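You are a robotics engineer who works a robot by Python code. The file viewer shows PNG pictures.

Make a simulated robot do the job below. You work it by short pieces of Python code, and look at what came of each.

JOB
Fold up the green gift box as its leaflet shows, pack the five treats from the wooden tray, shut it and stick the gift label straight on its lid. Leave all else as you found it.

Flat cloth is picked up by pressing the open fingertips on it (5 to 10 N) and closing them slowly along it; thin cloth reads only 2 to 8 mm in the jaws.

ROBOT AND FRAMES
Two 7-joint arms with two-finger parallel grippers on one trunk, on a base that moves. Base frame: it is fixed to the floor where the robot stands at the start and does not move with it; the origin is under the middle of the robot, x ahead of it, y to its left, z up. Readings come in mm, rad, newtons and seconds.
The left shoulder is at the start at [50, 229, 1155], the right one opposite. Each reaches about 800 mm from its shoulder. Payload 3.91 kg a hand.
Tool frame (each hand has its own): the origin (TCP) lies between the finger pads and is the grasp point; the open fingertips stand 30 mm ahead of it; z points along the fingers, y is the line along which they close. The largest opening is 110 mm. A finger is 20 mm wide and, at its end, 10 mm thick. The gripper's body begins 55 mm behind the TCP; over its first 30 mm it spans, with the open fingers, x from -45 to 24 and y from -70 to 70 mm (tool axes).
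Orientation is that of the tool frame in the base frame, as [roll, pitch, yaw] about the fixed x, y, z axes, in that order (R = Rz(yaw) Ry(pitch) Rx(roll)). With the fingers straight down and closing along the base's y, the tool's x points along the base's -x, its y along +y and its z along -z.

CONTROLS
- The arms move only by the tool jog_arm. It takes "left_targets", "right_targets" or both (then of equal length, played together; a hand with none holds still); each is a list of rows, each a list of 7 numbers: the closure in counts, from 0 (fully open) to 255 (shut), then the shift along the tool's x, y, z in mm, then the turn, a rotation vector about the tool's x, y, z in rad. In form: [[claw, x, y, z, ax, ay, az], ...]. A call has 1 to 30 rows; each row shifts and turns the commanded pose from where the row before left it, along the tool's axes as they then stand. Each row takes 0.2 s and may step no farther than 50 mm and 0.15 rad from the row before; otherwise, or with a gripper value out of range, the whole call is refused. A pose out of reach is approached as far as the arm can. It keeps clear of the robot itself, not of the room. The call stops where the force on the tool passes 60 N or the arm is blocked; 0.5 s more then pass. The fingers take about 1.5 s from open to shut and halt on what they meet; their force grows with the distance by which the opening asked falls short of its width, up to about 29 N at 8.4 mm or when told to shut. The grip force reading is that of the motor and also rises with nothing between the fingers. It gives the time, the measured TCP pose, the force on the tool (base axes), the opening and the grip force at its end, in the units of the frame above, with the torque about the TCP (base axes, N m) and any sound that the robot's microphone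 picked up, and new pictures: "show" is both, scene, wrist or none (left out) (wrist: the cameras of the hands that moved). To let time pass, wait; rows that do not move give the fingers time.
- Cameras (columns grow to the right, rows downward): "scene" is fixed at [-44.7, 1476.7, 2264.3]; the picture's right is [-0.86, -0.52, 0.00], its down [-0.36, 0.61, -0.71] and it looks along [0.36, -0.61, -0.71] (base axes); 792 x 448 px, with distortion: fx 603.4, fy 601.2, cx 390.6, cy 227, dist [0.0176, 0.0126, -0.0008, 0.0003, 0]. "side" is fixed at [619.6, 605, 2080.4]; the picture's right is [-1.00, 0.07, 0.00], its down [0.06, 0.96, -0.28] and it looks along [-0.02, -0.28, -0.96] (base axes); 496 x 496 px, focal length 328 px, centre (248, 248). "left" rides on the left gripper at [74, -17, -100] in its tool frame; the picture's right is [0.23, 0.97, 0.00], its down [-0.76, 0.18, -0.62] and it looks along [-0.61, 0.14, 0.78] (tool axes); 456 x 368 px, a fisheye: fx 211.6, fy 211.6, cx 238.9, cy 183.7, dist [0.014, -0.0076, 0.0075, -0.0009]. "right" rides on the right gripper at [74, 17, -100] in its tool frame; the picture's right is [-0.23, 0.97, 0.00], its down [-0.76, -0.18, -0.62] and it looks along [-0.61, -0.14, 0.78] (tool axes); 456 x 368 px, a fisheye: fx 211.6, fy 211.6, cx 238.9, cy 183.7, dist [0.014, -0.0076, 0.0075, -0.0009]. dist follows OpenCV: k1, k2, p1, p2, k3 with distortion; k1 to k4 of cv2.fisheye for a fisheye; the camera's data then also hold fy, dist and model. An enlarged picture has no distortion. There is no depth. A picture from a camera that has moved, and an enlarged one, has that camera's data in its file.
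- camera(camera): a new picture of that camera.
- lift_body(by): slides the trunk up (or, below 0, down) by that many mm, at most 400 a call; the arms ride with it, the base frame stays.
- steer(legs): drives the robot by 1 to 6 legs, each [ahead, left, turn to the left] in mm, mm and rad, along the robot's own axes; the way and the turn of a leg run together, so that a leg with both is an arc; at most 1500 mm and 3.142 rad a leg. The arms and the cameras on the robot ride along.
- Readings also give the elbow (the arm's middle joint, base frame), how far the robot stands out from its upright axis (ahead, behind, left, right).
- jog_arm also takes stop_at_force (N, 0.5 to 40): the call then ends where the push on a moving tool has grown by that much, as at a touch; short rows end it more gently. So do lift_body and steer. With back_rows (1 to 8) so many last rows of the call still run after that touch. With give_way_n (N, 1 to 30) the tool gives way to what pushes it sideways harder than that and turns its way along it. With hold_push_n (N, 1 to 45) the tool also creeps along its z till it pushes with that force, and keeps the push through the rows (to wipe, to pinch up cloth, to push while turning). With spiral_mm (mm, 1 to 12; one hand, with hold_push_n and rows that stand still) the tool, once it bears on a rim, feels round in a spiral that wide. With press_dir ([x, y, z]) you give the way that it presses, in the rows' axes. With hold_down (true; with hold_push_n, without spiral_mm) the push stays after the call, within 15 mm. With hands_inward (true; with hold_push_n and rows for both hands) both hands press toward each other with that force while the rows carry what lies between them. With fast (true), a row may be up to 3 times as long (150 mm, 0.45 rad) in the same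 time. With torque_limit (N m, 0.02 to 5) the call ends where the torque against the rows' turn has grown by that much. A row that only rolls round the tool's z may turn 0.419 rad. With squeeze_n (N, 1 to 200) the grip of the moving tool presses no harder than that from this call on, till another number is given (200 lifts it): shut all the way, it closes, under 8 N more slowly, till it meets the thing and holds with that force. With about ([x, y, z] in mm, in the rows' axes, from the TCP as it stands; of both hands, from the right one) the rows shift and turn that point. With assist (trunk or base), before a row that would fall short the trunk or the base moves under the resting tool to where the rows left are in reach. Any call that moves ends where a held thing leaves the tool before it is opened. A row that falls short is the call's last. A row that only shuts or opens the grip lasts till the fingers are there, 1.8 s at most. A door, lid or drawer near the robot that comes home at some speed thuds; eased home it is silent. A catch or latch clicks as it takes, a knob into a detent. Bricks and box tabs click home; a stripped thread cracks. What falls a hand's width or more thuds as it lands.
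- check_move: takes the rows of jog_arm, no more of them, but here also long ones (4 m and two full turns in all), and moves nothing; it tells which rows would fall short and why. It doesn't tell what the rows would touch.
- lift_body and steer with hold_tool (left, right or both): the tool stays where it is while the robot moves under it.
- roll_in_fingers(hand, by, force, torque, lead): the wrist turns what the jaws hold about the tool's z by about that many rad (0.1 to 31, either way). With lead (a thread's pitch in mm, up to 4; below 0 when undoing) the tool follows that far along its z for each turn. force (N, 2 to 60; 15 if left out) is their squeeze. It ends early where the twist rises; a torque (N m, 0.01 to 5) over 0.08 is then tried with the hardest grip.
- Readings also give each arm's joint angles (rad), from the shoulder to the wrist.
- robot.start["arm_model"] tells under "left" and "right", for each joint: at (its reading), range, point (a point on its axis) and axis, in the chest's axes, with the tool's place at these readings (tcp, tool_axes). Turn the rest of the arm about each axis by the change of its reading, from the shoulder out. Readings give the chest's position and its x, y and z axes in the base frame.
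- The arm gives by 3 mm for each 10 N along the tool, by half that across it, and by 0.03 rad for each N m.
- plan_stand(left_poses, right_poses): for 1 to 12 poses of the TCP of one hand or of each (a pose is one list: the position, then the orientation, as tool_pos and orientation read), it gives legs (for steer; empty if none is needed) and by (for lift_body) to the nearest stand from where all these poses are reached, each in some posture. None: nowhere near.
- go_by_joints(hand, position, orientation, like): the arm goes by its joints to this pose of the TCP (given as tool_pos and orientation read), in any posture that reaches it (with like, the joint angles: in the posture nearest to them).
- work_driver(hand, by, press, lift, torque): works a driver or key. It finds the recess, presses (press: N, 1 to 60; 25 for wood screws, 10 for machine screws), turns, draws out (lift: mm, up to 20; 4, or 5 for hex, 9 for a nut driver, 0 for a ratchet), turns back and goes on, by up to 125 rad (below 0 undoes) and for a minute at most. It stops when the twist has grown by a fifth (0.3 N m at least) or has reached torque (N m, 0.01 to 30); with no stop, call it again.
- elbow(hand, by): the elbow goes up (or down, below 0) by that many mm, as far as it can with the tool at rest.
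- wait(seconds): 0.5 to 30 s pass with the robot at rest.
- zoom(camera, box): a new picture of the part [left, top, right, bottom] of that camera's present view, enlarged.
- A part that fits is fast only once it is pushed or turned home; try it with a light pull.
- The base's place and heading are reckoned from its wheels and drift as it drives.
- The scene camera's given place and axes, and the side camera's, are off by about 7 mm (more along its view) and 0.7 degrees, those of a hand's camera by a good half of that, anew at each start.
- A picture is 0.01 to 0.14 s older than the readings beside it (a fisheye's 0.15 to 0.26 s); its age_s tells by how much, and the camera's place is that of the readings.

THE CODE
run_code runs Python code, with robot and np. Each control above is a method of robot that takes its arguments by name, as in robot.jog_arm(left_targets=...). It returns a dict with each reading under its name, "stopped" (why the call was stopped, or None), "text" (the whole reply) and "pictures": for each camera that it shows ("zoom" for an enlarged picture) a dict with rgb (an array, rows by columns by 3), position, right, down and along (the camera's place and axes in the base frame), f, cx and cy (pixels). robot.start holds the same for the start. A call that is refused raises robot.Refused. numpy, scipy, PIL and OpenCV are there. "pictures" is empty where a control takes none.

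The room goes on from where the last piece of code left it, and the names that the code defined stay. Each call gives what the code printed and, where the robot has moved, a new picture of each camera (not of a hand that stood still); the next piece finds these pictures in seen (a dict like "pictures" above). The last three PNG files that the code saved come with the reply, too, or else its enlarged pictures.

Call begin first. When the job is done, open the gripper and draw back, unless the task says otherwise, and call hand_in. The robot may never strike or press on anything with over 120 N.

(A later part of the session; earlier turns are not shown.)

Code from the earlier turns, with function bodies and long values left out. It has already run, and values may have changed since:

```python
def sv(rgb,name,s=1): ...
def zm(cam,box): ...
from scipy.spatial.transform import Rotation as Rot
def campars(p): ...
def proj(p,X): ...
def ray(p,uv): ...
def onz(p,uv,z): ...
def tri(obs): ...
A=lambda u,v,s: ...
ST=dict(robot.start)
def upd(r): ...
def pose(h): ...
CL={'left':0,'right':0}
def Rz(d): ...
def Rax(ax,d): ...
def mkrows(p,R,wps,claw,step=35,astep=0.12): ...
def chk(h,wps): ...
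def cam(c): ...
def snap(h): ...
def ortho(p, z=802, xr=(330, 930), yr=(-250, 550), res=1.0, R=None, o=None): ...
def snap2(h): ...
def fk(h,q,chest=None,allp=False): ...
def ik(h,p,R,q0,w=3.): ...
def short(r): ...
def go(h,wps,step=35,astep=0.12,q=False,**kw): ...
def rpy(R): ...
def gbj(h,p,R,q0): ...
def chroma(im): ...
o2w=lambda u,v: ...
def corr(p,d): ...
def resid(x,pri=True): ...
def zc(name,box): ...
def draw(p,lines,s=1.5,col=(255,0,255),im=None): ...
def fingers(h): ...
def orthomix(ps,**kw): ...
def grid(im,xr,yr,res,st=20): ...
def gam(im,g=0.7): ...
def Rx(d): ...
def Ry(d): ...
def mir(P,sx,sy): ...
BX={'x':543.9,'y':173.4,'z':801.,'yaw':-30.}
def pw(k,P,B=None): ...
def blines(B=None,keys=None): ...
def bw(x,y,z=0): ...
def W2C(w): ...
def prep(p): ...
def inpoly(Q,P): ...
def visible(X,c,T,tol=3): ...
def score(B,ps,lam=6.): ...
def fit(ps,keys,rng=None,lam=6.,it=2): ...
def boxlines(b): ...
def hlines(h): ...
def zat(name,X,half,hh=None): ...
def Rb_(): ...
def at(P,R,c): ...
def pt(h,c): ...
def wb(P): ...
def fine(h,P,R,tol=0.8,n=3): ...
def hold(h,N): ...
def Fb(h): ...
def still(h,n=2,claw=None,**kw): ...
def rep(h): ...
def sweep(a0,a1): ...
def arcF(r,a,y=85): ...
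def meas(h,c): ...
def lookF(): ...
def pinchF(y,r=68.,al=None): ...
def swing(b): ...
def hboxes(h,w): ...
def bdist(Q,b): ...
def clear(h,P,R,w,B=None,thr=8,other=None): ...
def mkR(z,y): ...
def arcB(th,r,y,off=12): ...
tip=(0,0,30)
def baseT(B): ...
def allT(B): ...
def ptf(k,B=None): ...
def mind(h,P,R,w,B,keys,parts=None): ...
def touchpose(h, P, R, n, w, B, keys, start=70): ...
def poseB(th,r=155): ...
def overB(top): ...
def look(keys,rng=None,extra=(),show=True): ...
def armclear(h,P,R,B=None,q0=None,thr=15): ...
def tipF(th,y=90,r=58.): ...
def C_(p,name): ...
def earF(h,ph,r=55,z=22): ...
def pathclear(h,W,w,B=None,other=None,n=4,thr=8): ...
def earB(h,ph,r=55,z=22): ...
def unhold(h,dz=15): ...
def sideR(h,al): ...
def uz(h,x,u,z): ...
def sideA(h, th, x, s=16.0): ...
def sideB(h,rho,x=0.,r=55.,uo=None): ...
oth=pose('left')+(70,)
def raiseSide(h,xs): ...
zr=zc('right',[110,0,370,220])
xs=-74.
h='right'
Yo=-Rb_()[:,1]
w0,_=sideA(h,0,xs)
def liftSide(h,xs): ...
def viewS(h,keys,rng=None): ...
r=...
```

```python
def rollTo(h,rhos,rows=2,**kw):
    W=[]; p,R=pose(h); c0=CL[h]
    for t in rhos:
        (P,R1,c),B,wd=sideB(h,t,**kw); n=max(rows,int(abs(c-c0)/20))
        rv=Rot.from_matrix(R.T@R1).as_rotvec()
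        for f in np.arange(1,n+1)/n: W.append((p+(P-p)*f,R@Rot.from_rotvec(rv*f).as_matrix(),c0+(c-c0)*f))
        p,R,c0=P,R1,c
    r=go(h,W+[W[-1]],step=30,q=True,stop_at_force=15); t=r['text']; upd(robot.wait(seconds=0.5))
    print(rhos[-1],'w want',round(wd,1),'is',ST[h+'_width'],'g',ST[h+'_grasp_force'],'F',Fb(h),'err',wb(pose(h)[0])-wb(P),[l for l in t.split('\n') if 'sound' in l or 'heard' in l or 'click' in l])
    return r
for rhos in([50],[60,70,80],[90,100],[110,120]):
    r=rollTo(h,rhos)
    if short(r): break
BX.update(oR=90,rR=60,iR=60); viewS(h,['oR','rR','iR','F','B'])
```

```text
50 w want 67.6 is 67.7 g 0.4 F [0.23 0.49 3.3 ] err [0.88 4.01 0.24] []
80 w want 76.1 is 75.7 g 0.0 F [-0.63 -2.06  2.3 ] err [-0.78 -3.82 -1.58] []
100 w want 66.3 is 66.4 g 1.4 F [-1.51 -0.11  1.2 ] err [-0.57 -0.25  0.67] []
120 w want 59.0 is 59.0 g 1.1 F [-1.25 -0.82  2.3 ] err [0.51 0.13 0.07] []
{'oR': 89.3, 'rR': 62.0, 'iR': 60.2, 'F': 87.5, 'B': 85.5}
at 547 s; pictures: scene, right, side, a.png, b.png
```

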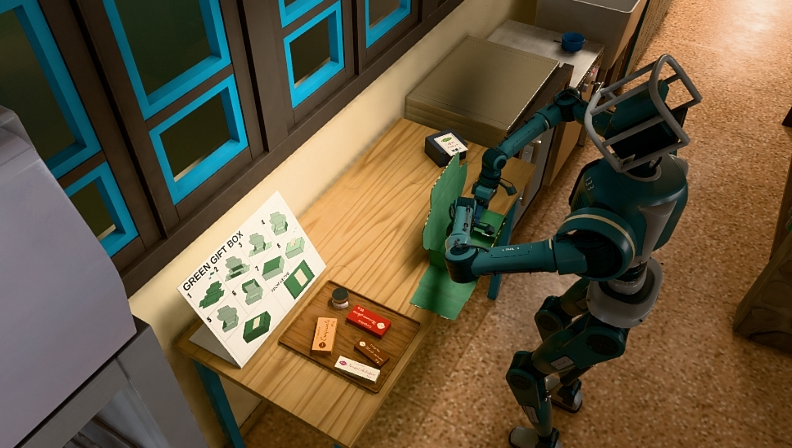

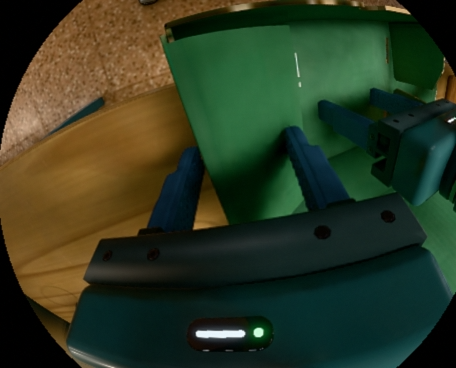

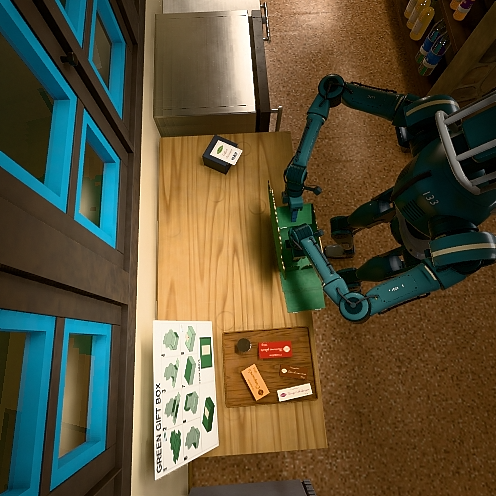

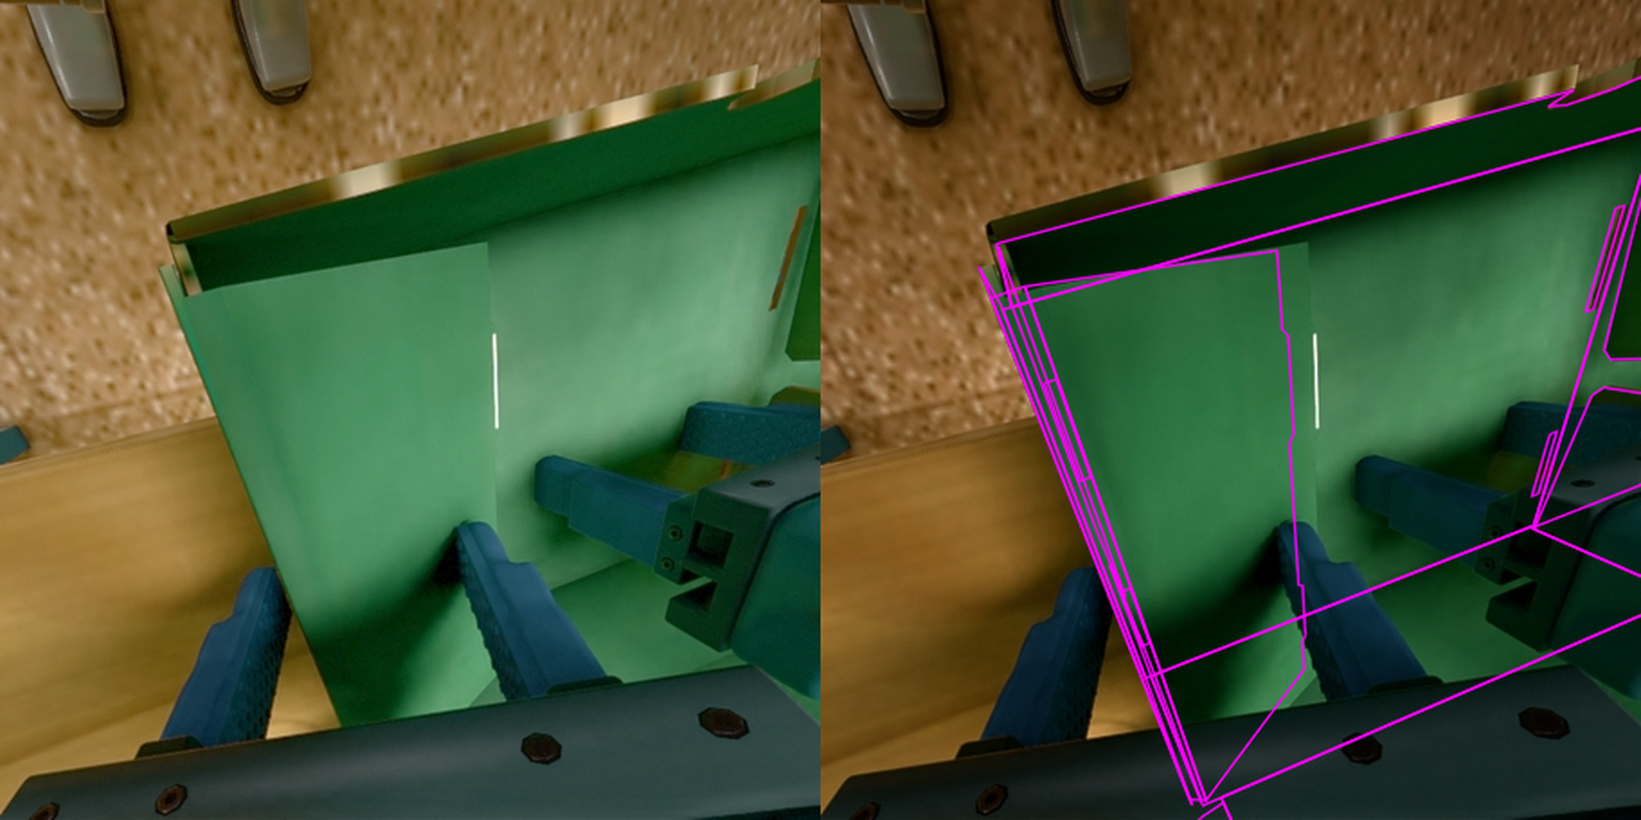

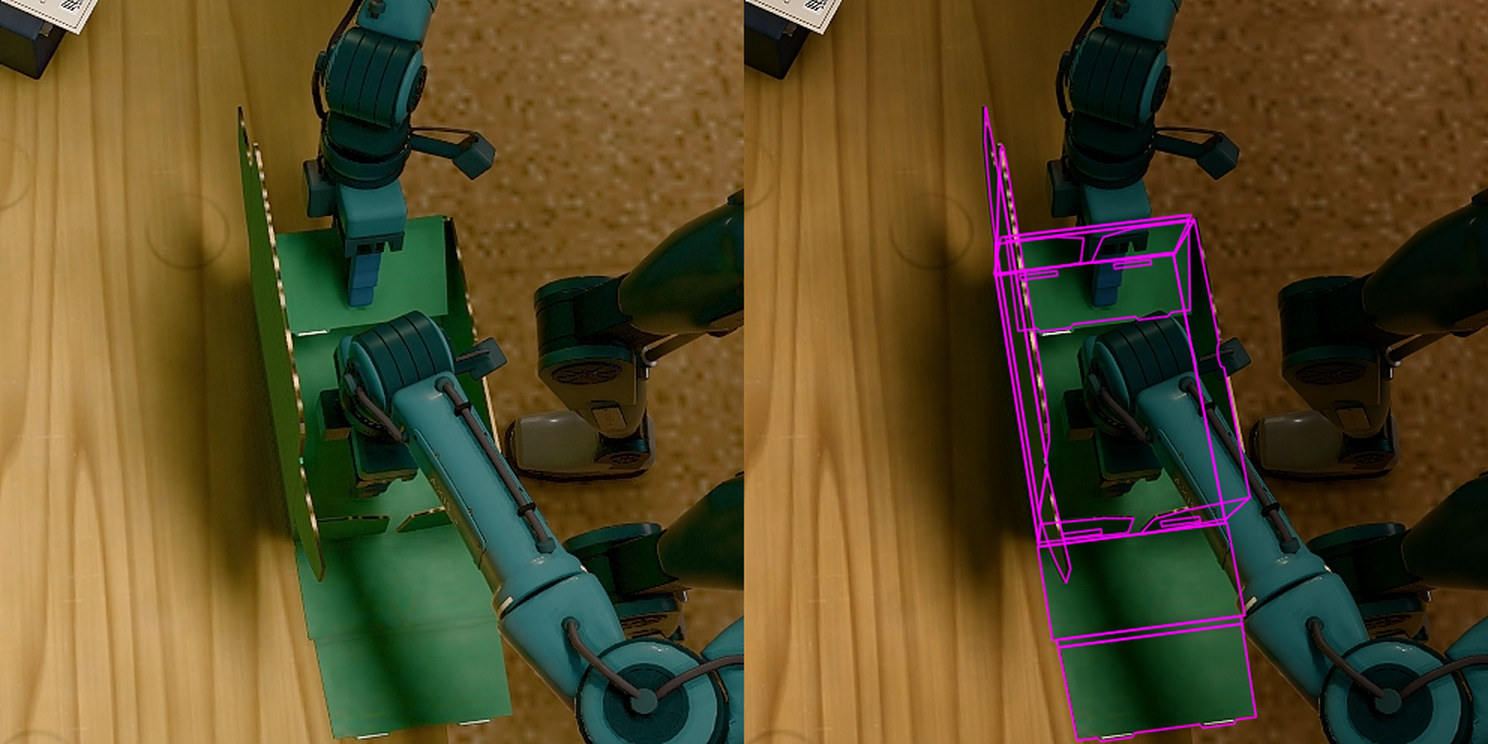

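```python
def snd(r):
    return [l for l in r['text'].split('\n') if not any(l.startswith(s) for s in('t:','left_','right_','left joints','right joints','trunk travel','robot x','stands out','chest ','stops so far: 1,'))]
for rhos in([130,140],[150,158],[165,170]):
    r=rollTo(h,rhos); print(snd(r))
    if short(r): break
BX.update(oR=90,rR=85,iR=85); viewS(h,['oR','rR','iR'])
```

```text
140 w want 46.0 is 46.3 g 1.7 F [ 0.72 -1.35  4.1 ] err [1.29 0.38 2.4 ] []
[]
right p [404.6 100.9 858.6] z [-0.0, 0.11, -0.99] y [-0.06, 0.99, 0.11] F [-1.1  1.2 -0.1] w 30.2 g 2.3 | stopped in row 5 (right hand): the held thing left the tool; the commanded pose is now the measured one
158 w want 30.6 is 30.2 g 2.2 F [-0.44  1.03  0.2 ] err [ 0.69  0.28 -0.65] []
['stopped in row 5 (right hand): the held thing left the tool; the commanded pose is now the measured one']
{'oR': 90.2, 'rR': 89.5, 'iR': 84.5}
at 552 s; pictures: scene, right, side, a.png, b.png
```

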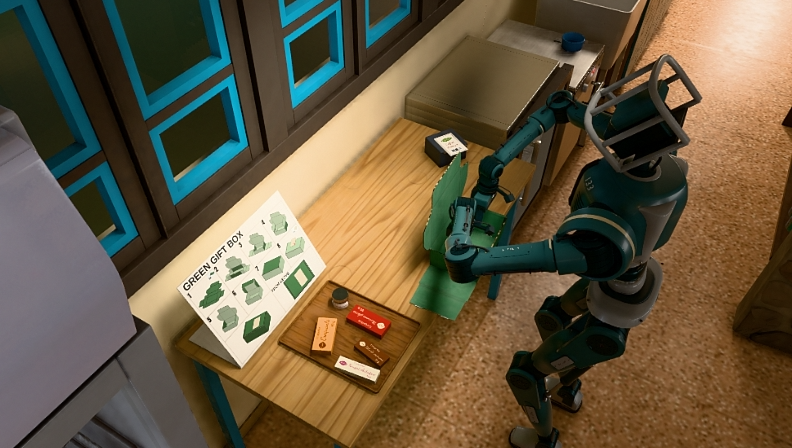

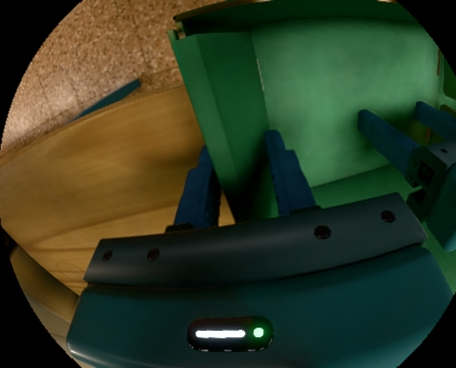

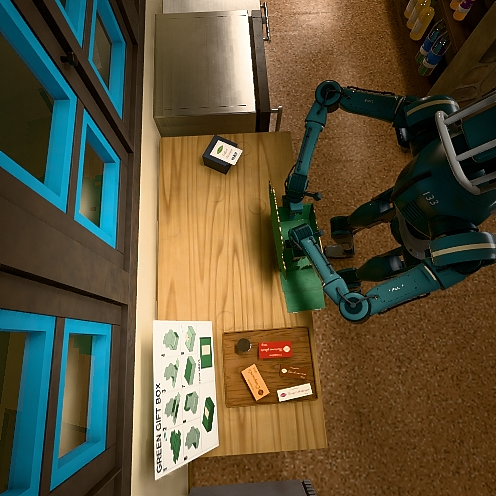

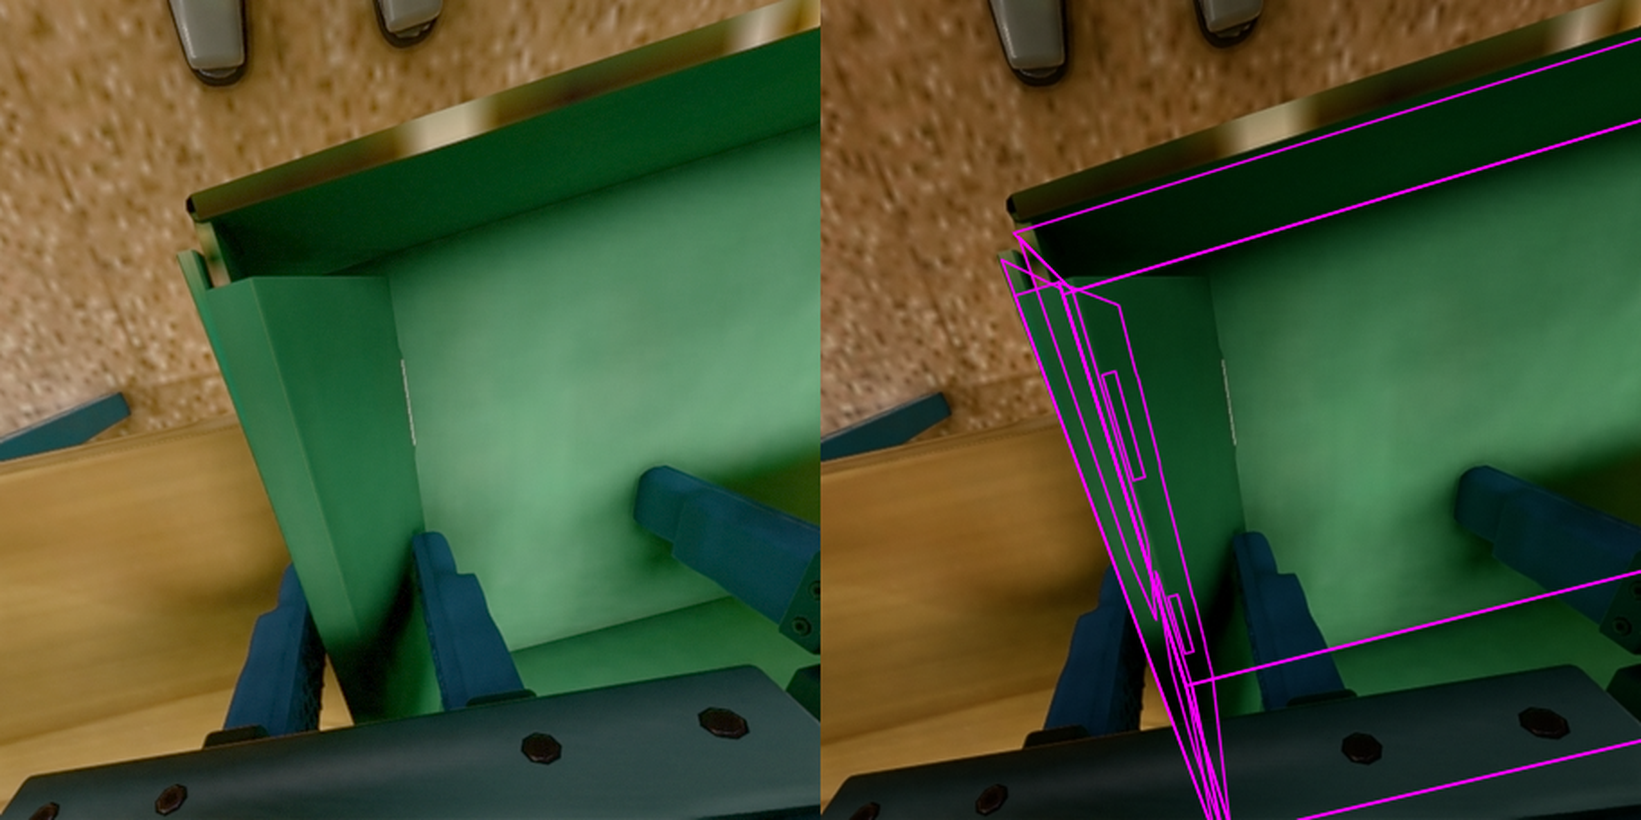

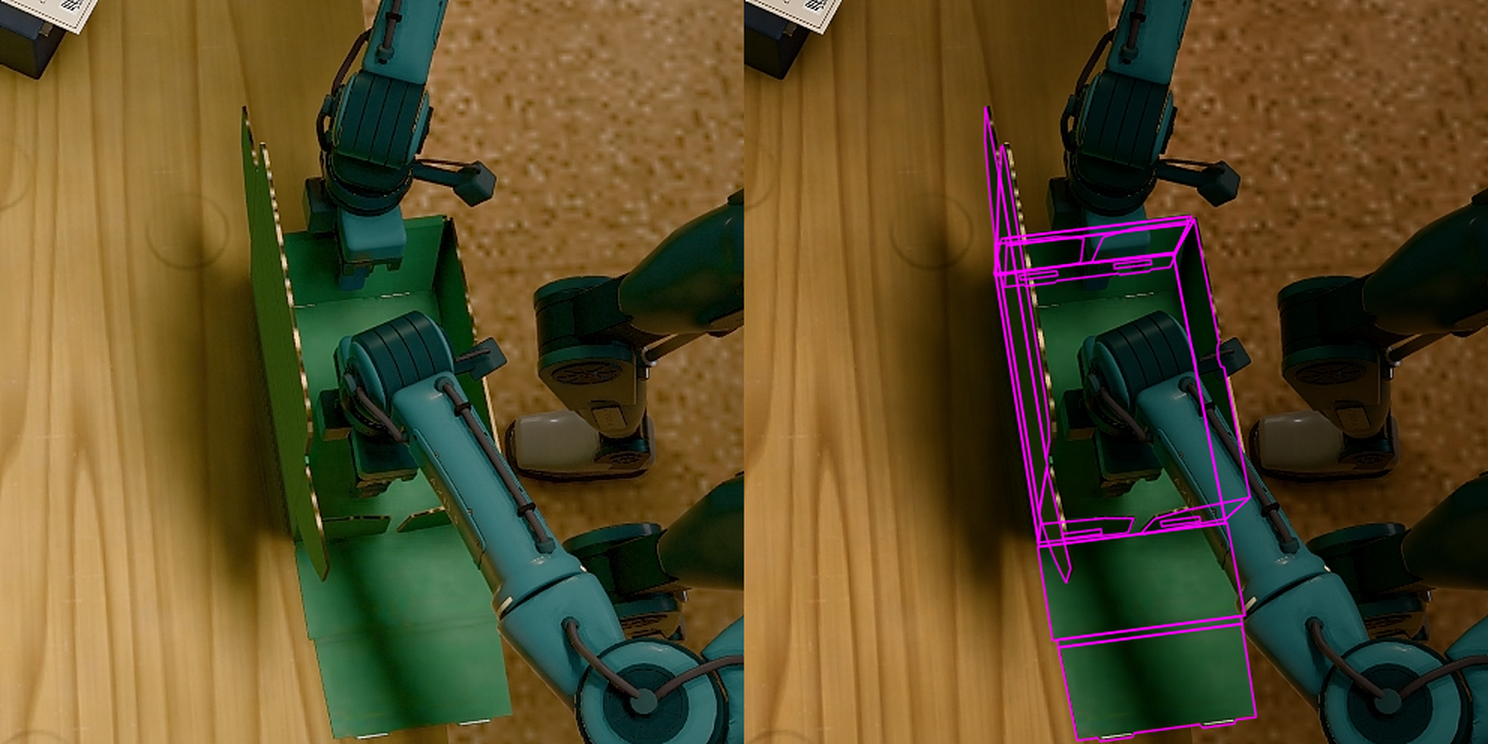

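```python
def rollTo(h,rhos,rows=2,**kw):
    W=[]; p,R=pose(h); c0=CL[h]
    for t in rhos:
        (P,R1,c),B,wd=sideB(h,t,**kw); n=max(rows,int(abs(c-c0)/20))
        rv=Rot.from_matrix(R.T@R1).as_rotvec()
        for f in np.arange(1,n+1)/n: W.append((p+(P-p)*f,R@Rot.from_rotvec(rv*f).as_matrix(),c0+(c-c0)*f))
        p,R,c0=P,R1,c
    r=go(h,W+[W[-1]],step=30,q=True,stop_at_force=15); r2=upd(robot.wait(seconds=0.5))
    print(rhos[-1],'w want',round(wd,1),'is',ST[h+'_width'],'g',ST[h+'_grasp_force'],'F',Fb(h),'err',wb(pose(h)[0])-wb(P),snd(r),snd(r2)[:1] if snd(r2)!=snd(r) else '')
    return r
for rhos in([165],[170],[175],[180]):
    r=rollTo(h,rhos)
BX.update(oR=90,rR=90,iR=90); z=zc(h,[150,10,340,200]); sv(np.hstack([gam(z['rgb']),draw(z,blines(),1)]),'a.png',1.8)
z=zat('side',bw(0,-115,30),25); sv(gam(z['rgb']),'b.png',1.8)
```

```text
165 w want 24.2 is 25.3 g 6.2 F [0.46 0.87 2.6 ] err [0.82 0.7  2.82] [] 
170 w want 19.5 is 24.4 g 15.2 F [-0.1   4.72  9.6 ] err [0.85 2.27 4.02] [] 
175 w want 14.8 is 23.5 g 26.4 F [-0.68  9.86 18.3 ] err [0.82 3.77 4.89] [] 
180 w want 10.0 is 23.4 g 26.0 F [ 2.6  18.97 24.9 ] err [0.8  5.87 5.5 ] []
at 557 s; pictures: scene, right, side, a.png, b.png
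```

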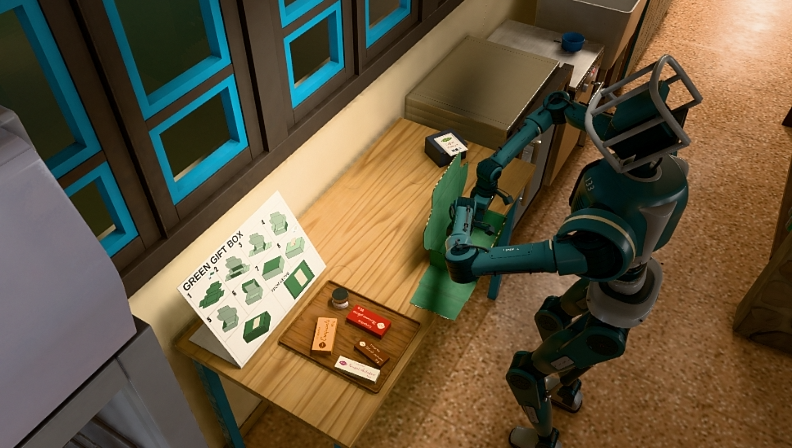

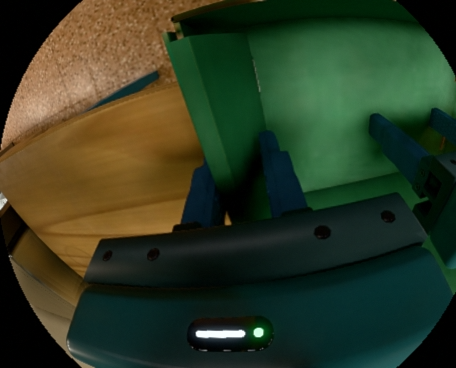

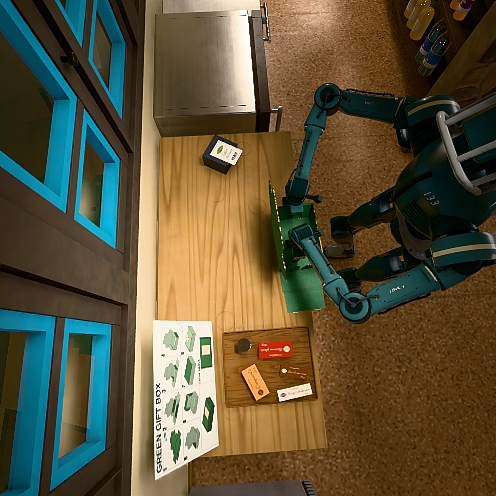

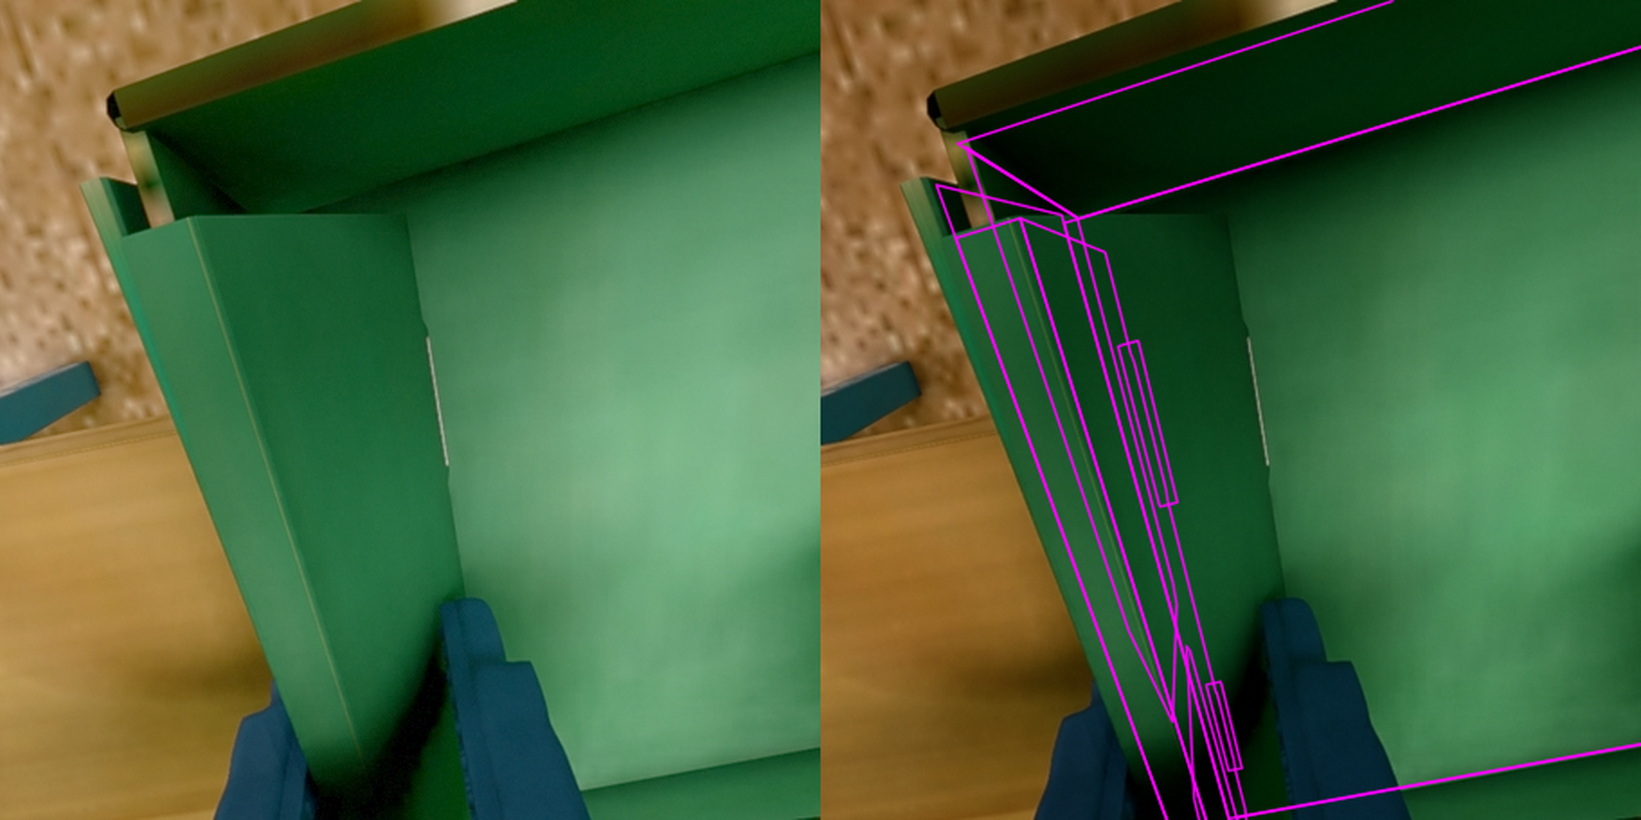

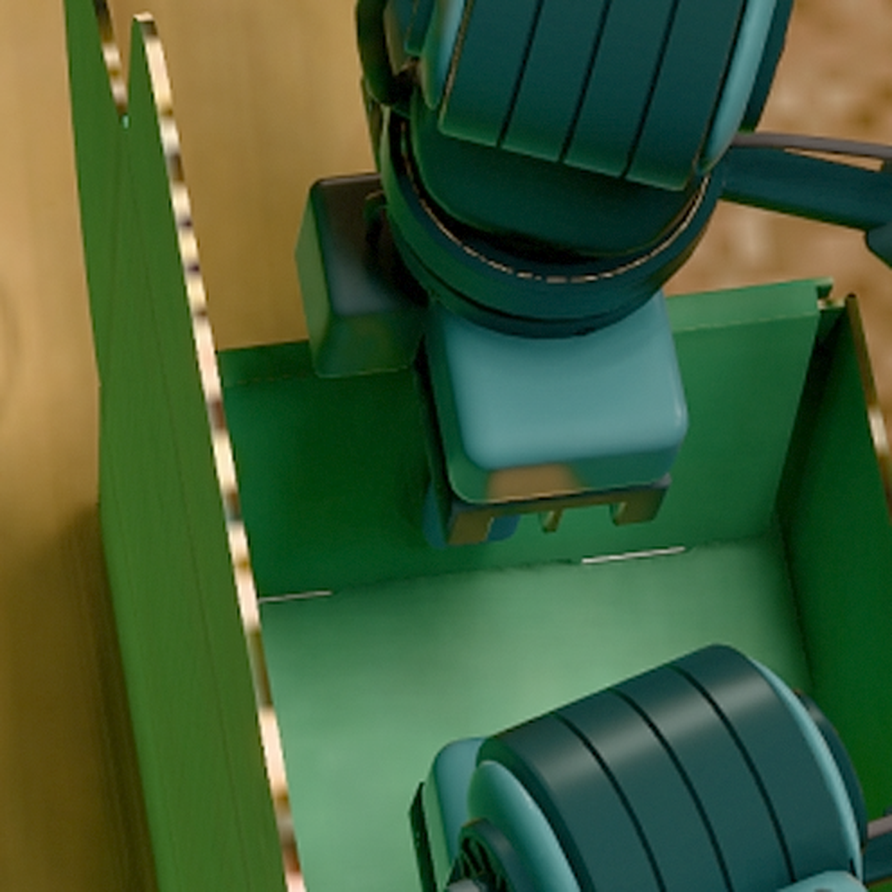

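```python
def nudge(h,d,n=2,claw=None,**kw):
    p,R=pose(h); d=Rb_()@np.array(d,float)
    if claw is not None: CL[h]=claw
    r=upd(robot.jog_arm(**{h+'_targets':[[CL[h]]+[float(x) for x in R.T@d/n]+[0,0,0]]*n+[[CL[h],0,0,0,0,0,0]]*3},**kw))
    print('nudge',wb(pose(h)[0]),'w',ST[h+'_width'],'g',ST[h+'_grasp_force'],'F',Fb(h),snd(r)); return r
nudge(h,[0,3.5,6],3,squeeze_n=12)
nudge(h,[0,0,2])
z=zc(h,[150,10,340,200]); sv(gam(z['rgb']),'a.png',1.8)
```

```text
nudge [   0.66 -115.23   59.2 ] w 24.1 g 14.0 F [ 3.43 14.71 16.  ] []
nudge [   0.55 -115.42   59.3 ] w 24.1 g 13.5 F [ 4.48 13.95 12.  ] []
at 560 s; pictures: scene, side, a.png
```

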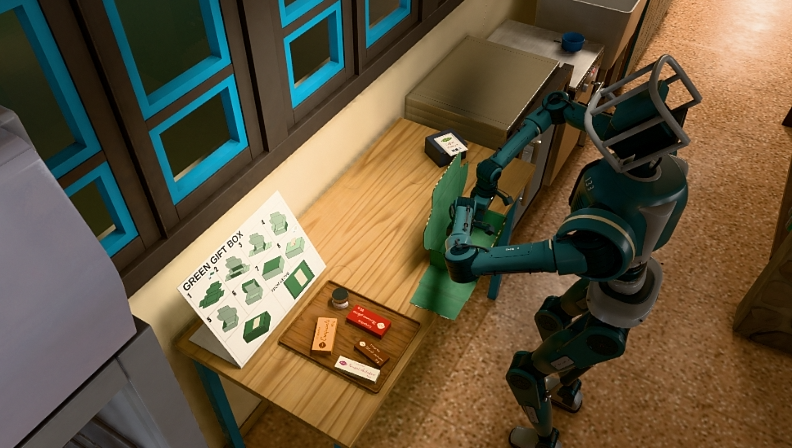

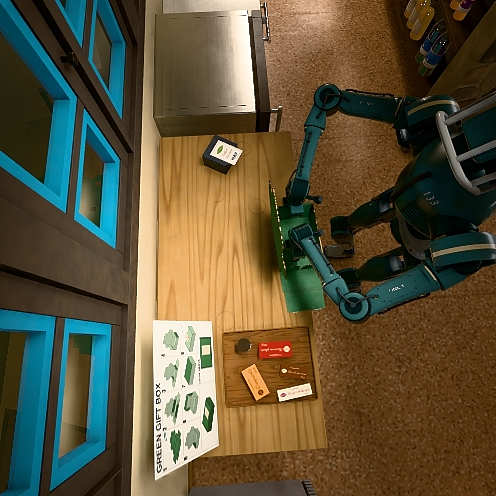

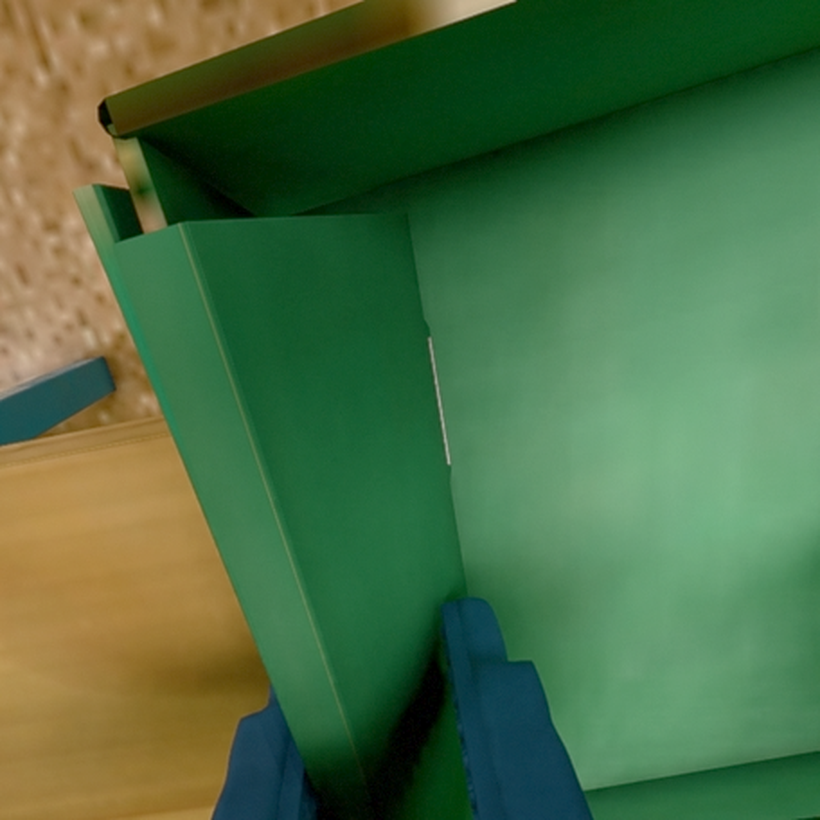

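```python
for i in range(6):
    F=Fb(h)
    if abs(F[1])<3 and F[2]<1.5: break
    nudge(h,[np.clip(F[0]*0.1,-1,1),np.clip(F[1]*0.13,-2,2),np.clip(F[2]*0.25+0.5,0,3)])
    if ST[h+'_width']<15: break
z=zc(h,[150,10,340,200]); sv(gam(z['rgb']),'a.png',1.8)
```

```text
nudge [   0.44 -115.61   59.3 ] w 24.1 g 13.2 F [1.9 9.5 6.5] []
nudge [   0.89 -114.74   60.1 ] w 24.1 g 13.6 F [ 1.44 10.23  2.6 ] []
nudge [   0.89 -114.84   60.4 ] w 23.4 g 12.0 F [2.19 6.07 0.1 ] []
nudge [   0.91 -114.54   60.4 ] w 23.4 g 11.5 F [2.12 4.98 2.4 ] []
nudge [   0.91 -114.54   60.5 ] w 23.3 g 11.4 F [ 1.74  5.4  -1.3 ] []
nudge [   0.91 -114.44   60.6 ] w 23.1 g 10.8 F [ 3.23  5.11 -1.2 ] []
at 566 s; pictures: scene, side, a.png
```

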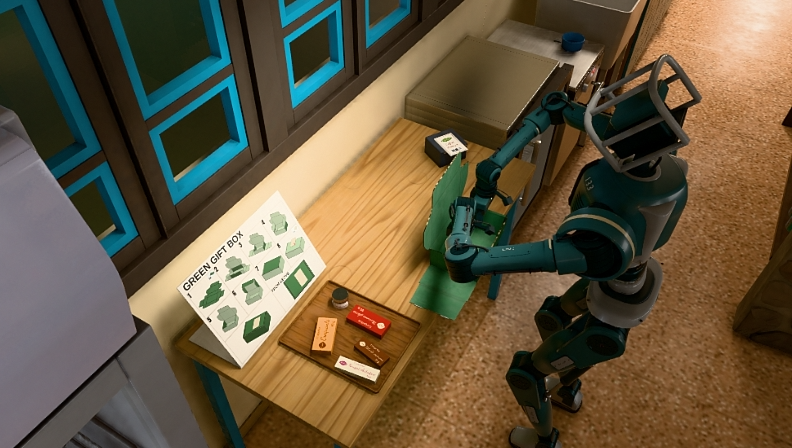

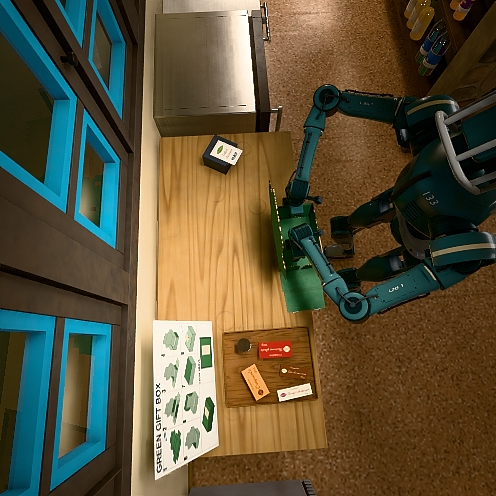

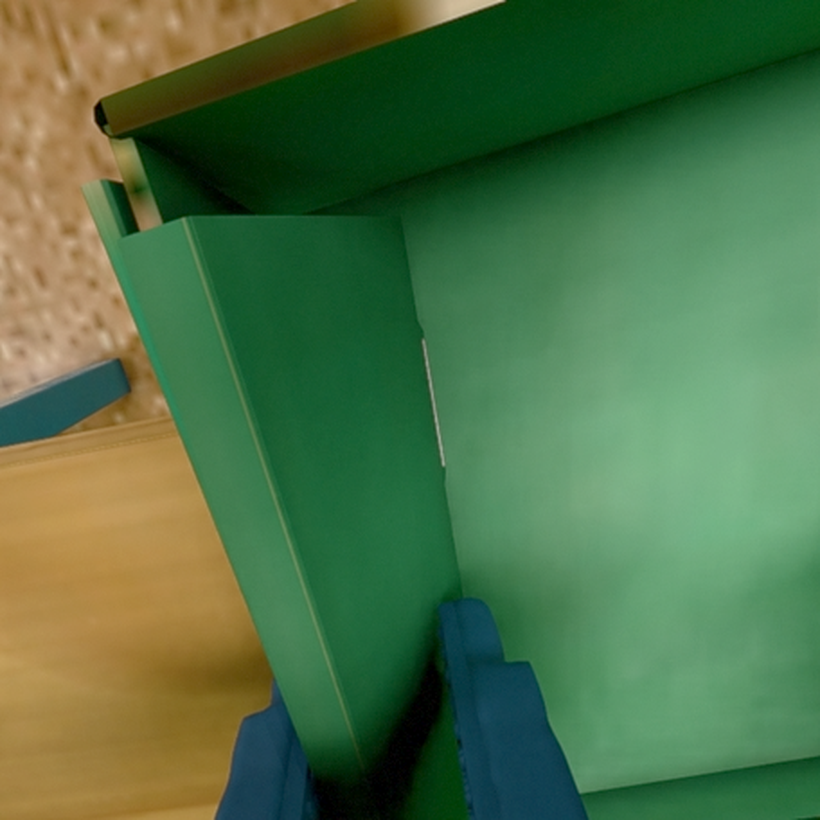

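```python
def rollin(h,da,shift=0.,**kw):
    sy=1 if h=='left' else -1; p,R=pose(h); O=pt(h,(0,sy*ST[h+'_width']/2,30)); Q=Rax(Rb_()[:,0],-sy*da)
    w=(O+Q@(p-O)+Rb_()[:,1]*sy*shift,Q@R)
    r=go(h,[w,w,w,w],step=3,astep=0.02,q=True,**kw)
    print('roll',round(np.degrees(np.arcsin(-sy*(Rb_().T@pose(h)[1][:,2])[1])),1),wb(pose(h)[0]),'w',ST[h+'_width'],'g',ST[h+'_grasp_force'],'F',Fb(h),snd(r)); return r
w0=ST[h+'_width']
for i in range(3):
    rollin(h,3,shift=max(0,(w0-ST[h+'_width'])/2) if i else 0,squeeze_n=16)
    if ST[h+'_width']<17: break
z=zc(h,[150,10,340,200]); sv(gam(z['rgb']),'a.png',1.8)
```

```text
roll 1.1 [   0.03 -117.29   59.3 ] w 17.9 g 15.9 F [1.45 0.71 0.9 ] []
roll 3.5 [  -0.02 -121.3    62.  ] w 15.0 g 15.1 F [ 5.    2.99 -1.  ] []
at 569 s; pictures: scene, right, side, a.png
```

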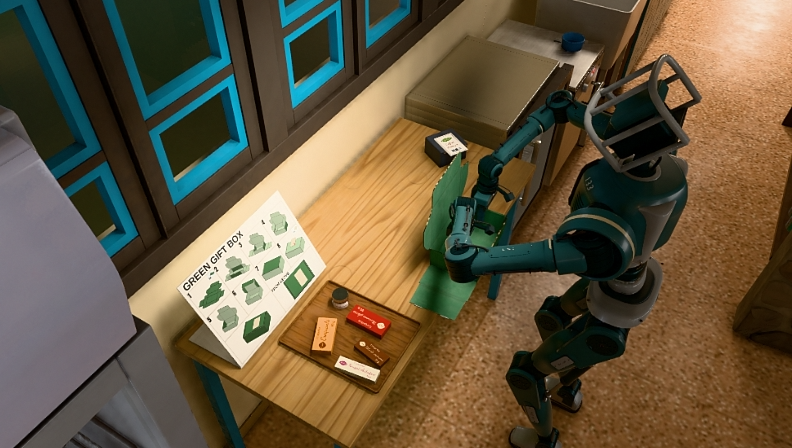

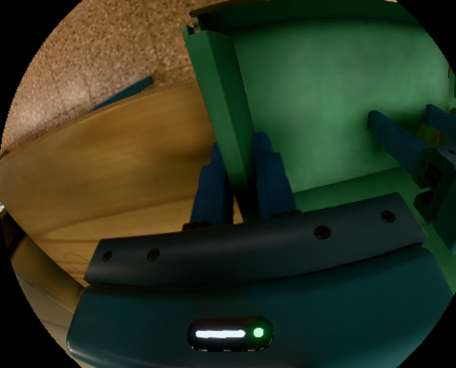

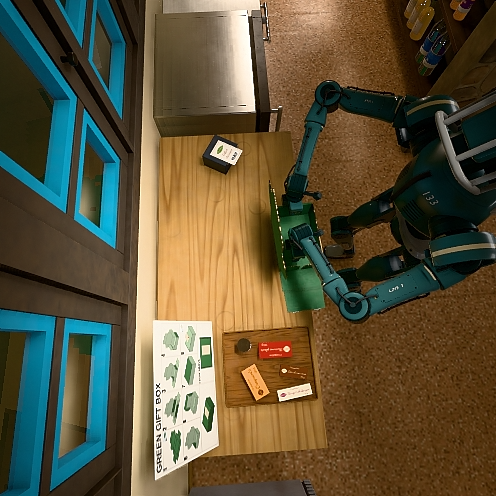

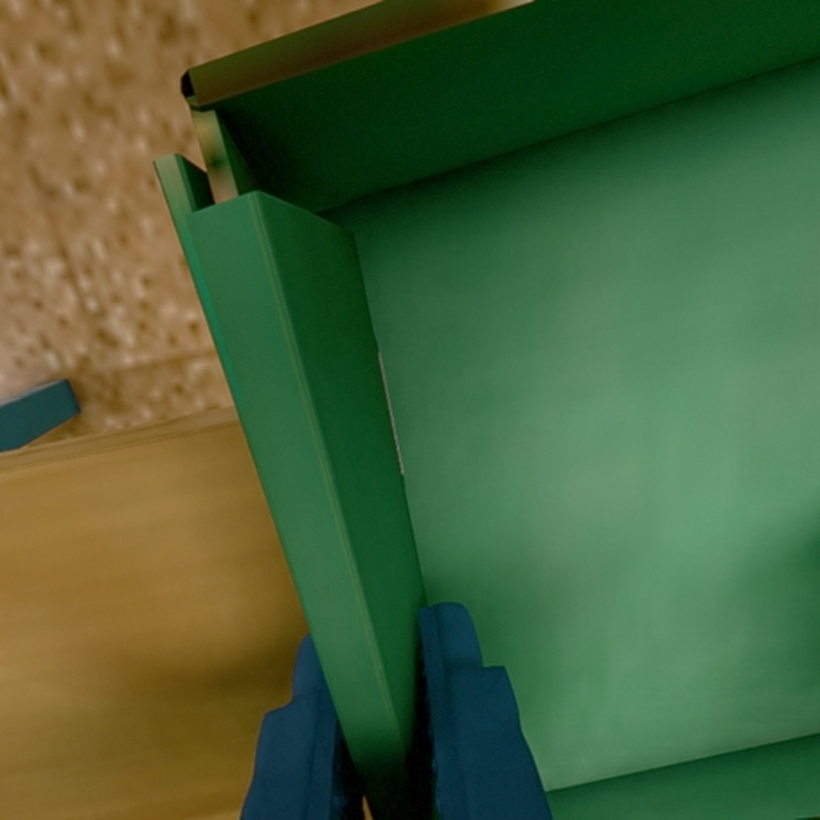

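```python
rollin(h,-3.5,shift=1.0,squeeze_n=16)
r=still(h,4,claw=255,squeeze_n=22); print(ST[h+'_width'],ST[h+'_grasp_force'],Fb(h),snd(r))
z=zc(h,[150,10,340,200]); sv(gam(z['rgb']),'a.png',1.8)
z=zat('side',bw(0,-115,30),25); sv(gam(z['rgb']),'b.png',1.8)
```

```text
roll 0.7 [   0.01 -119.19   62.7 ] w 14.8 g 14.5 F [ 3.05  3.92 -1.3 ] []
11.4 22.9 [0.75 0.75 1.9 ] []
at 571 s; pictures: scene, right, side, a.png, b.png
```

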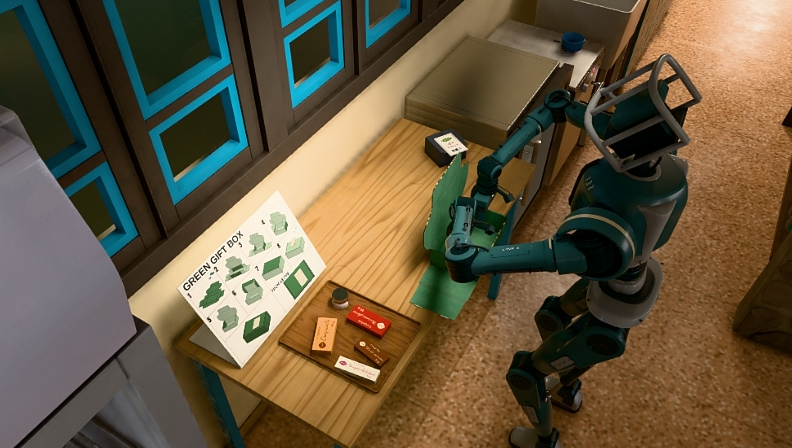

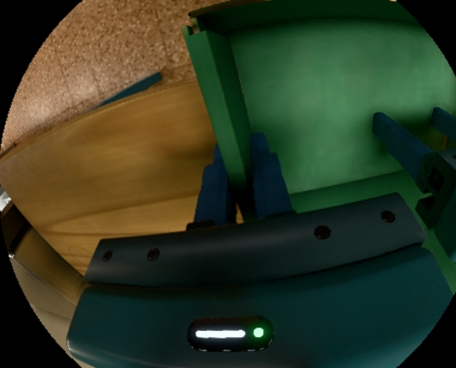

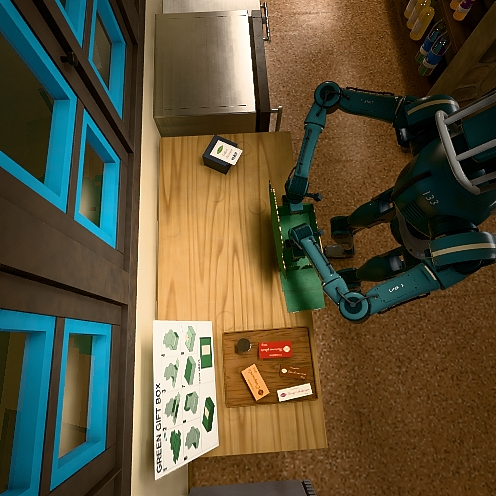

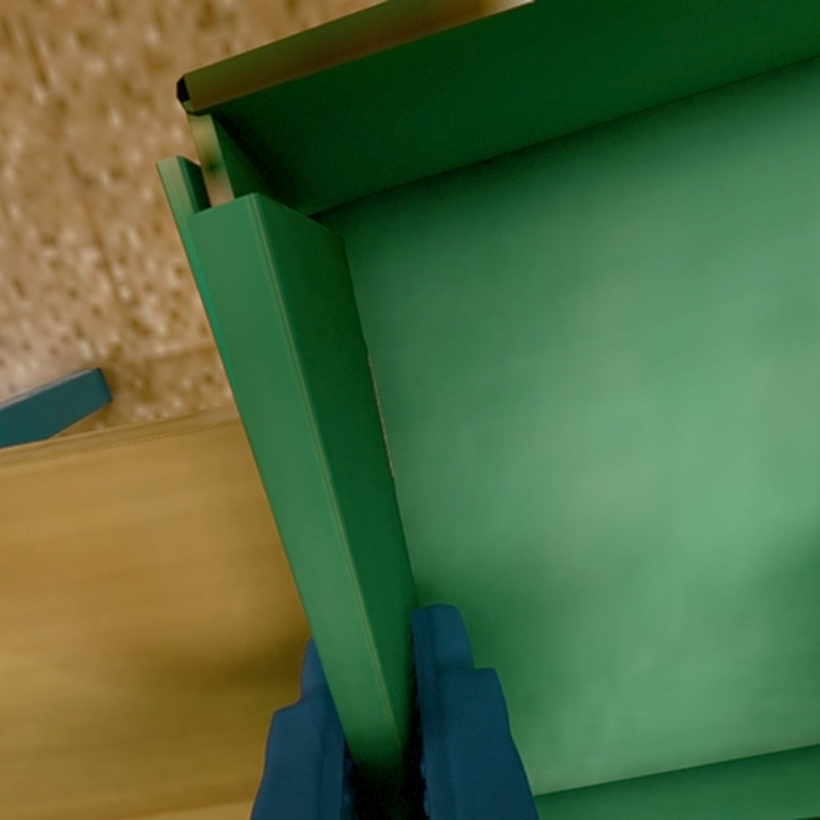

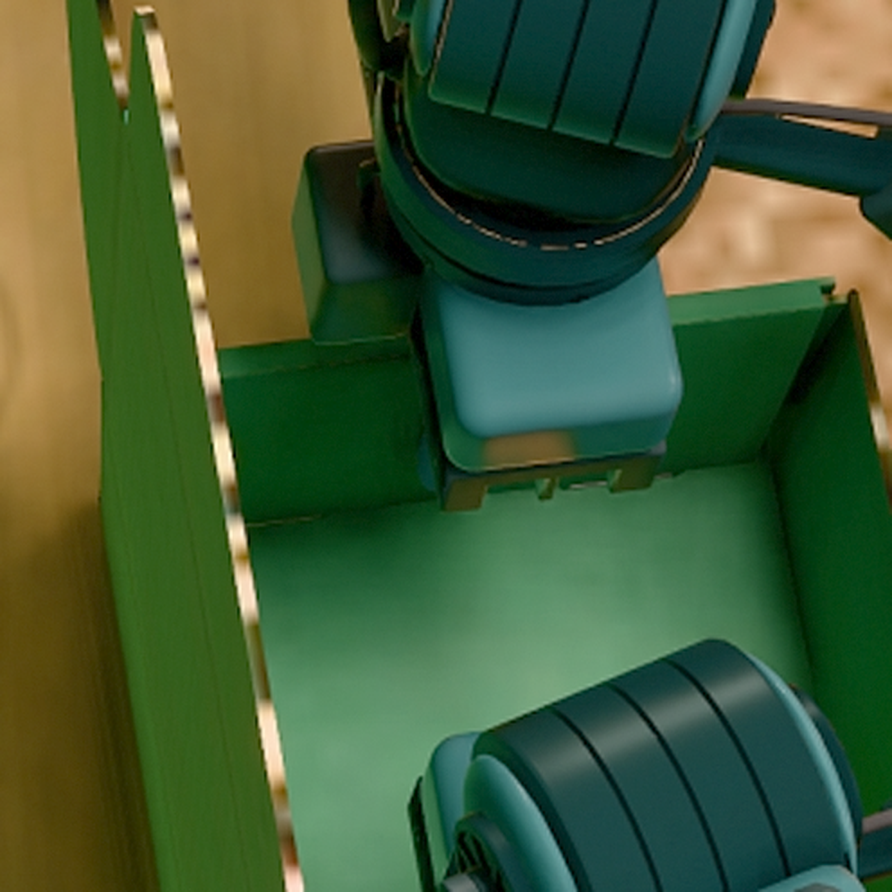

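```python
r=still(h,4,claw=255,squeeze_n=200); print(ST[h+'_width'],ST[h+'_grasp_force'],Fb(h),snd(r))
rollin(h,-1.5,shift=1.0)
z=zc(h,[150,10,340,200]); sv(gam(z['rgb']),'a.png',1.8)
z=zat('left',bw(-40,-115,5),35); sv(np.hstack([gam(z['rgb']),draw(z,blines(),1)]),'b.png',1.8)
```

```text
11.3 21.9 [1.43 0.51 2.9 ] []
roll -0.7 [   0.17 -121.51   63.7 ] w 8.6 g 28.1 F [2.16 0.87 3.1 ] []
at 573 s; pictures: scene, side, a.png, b.png
```

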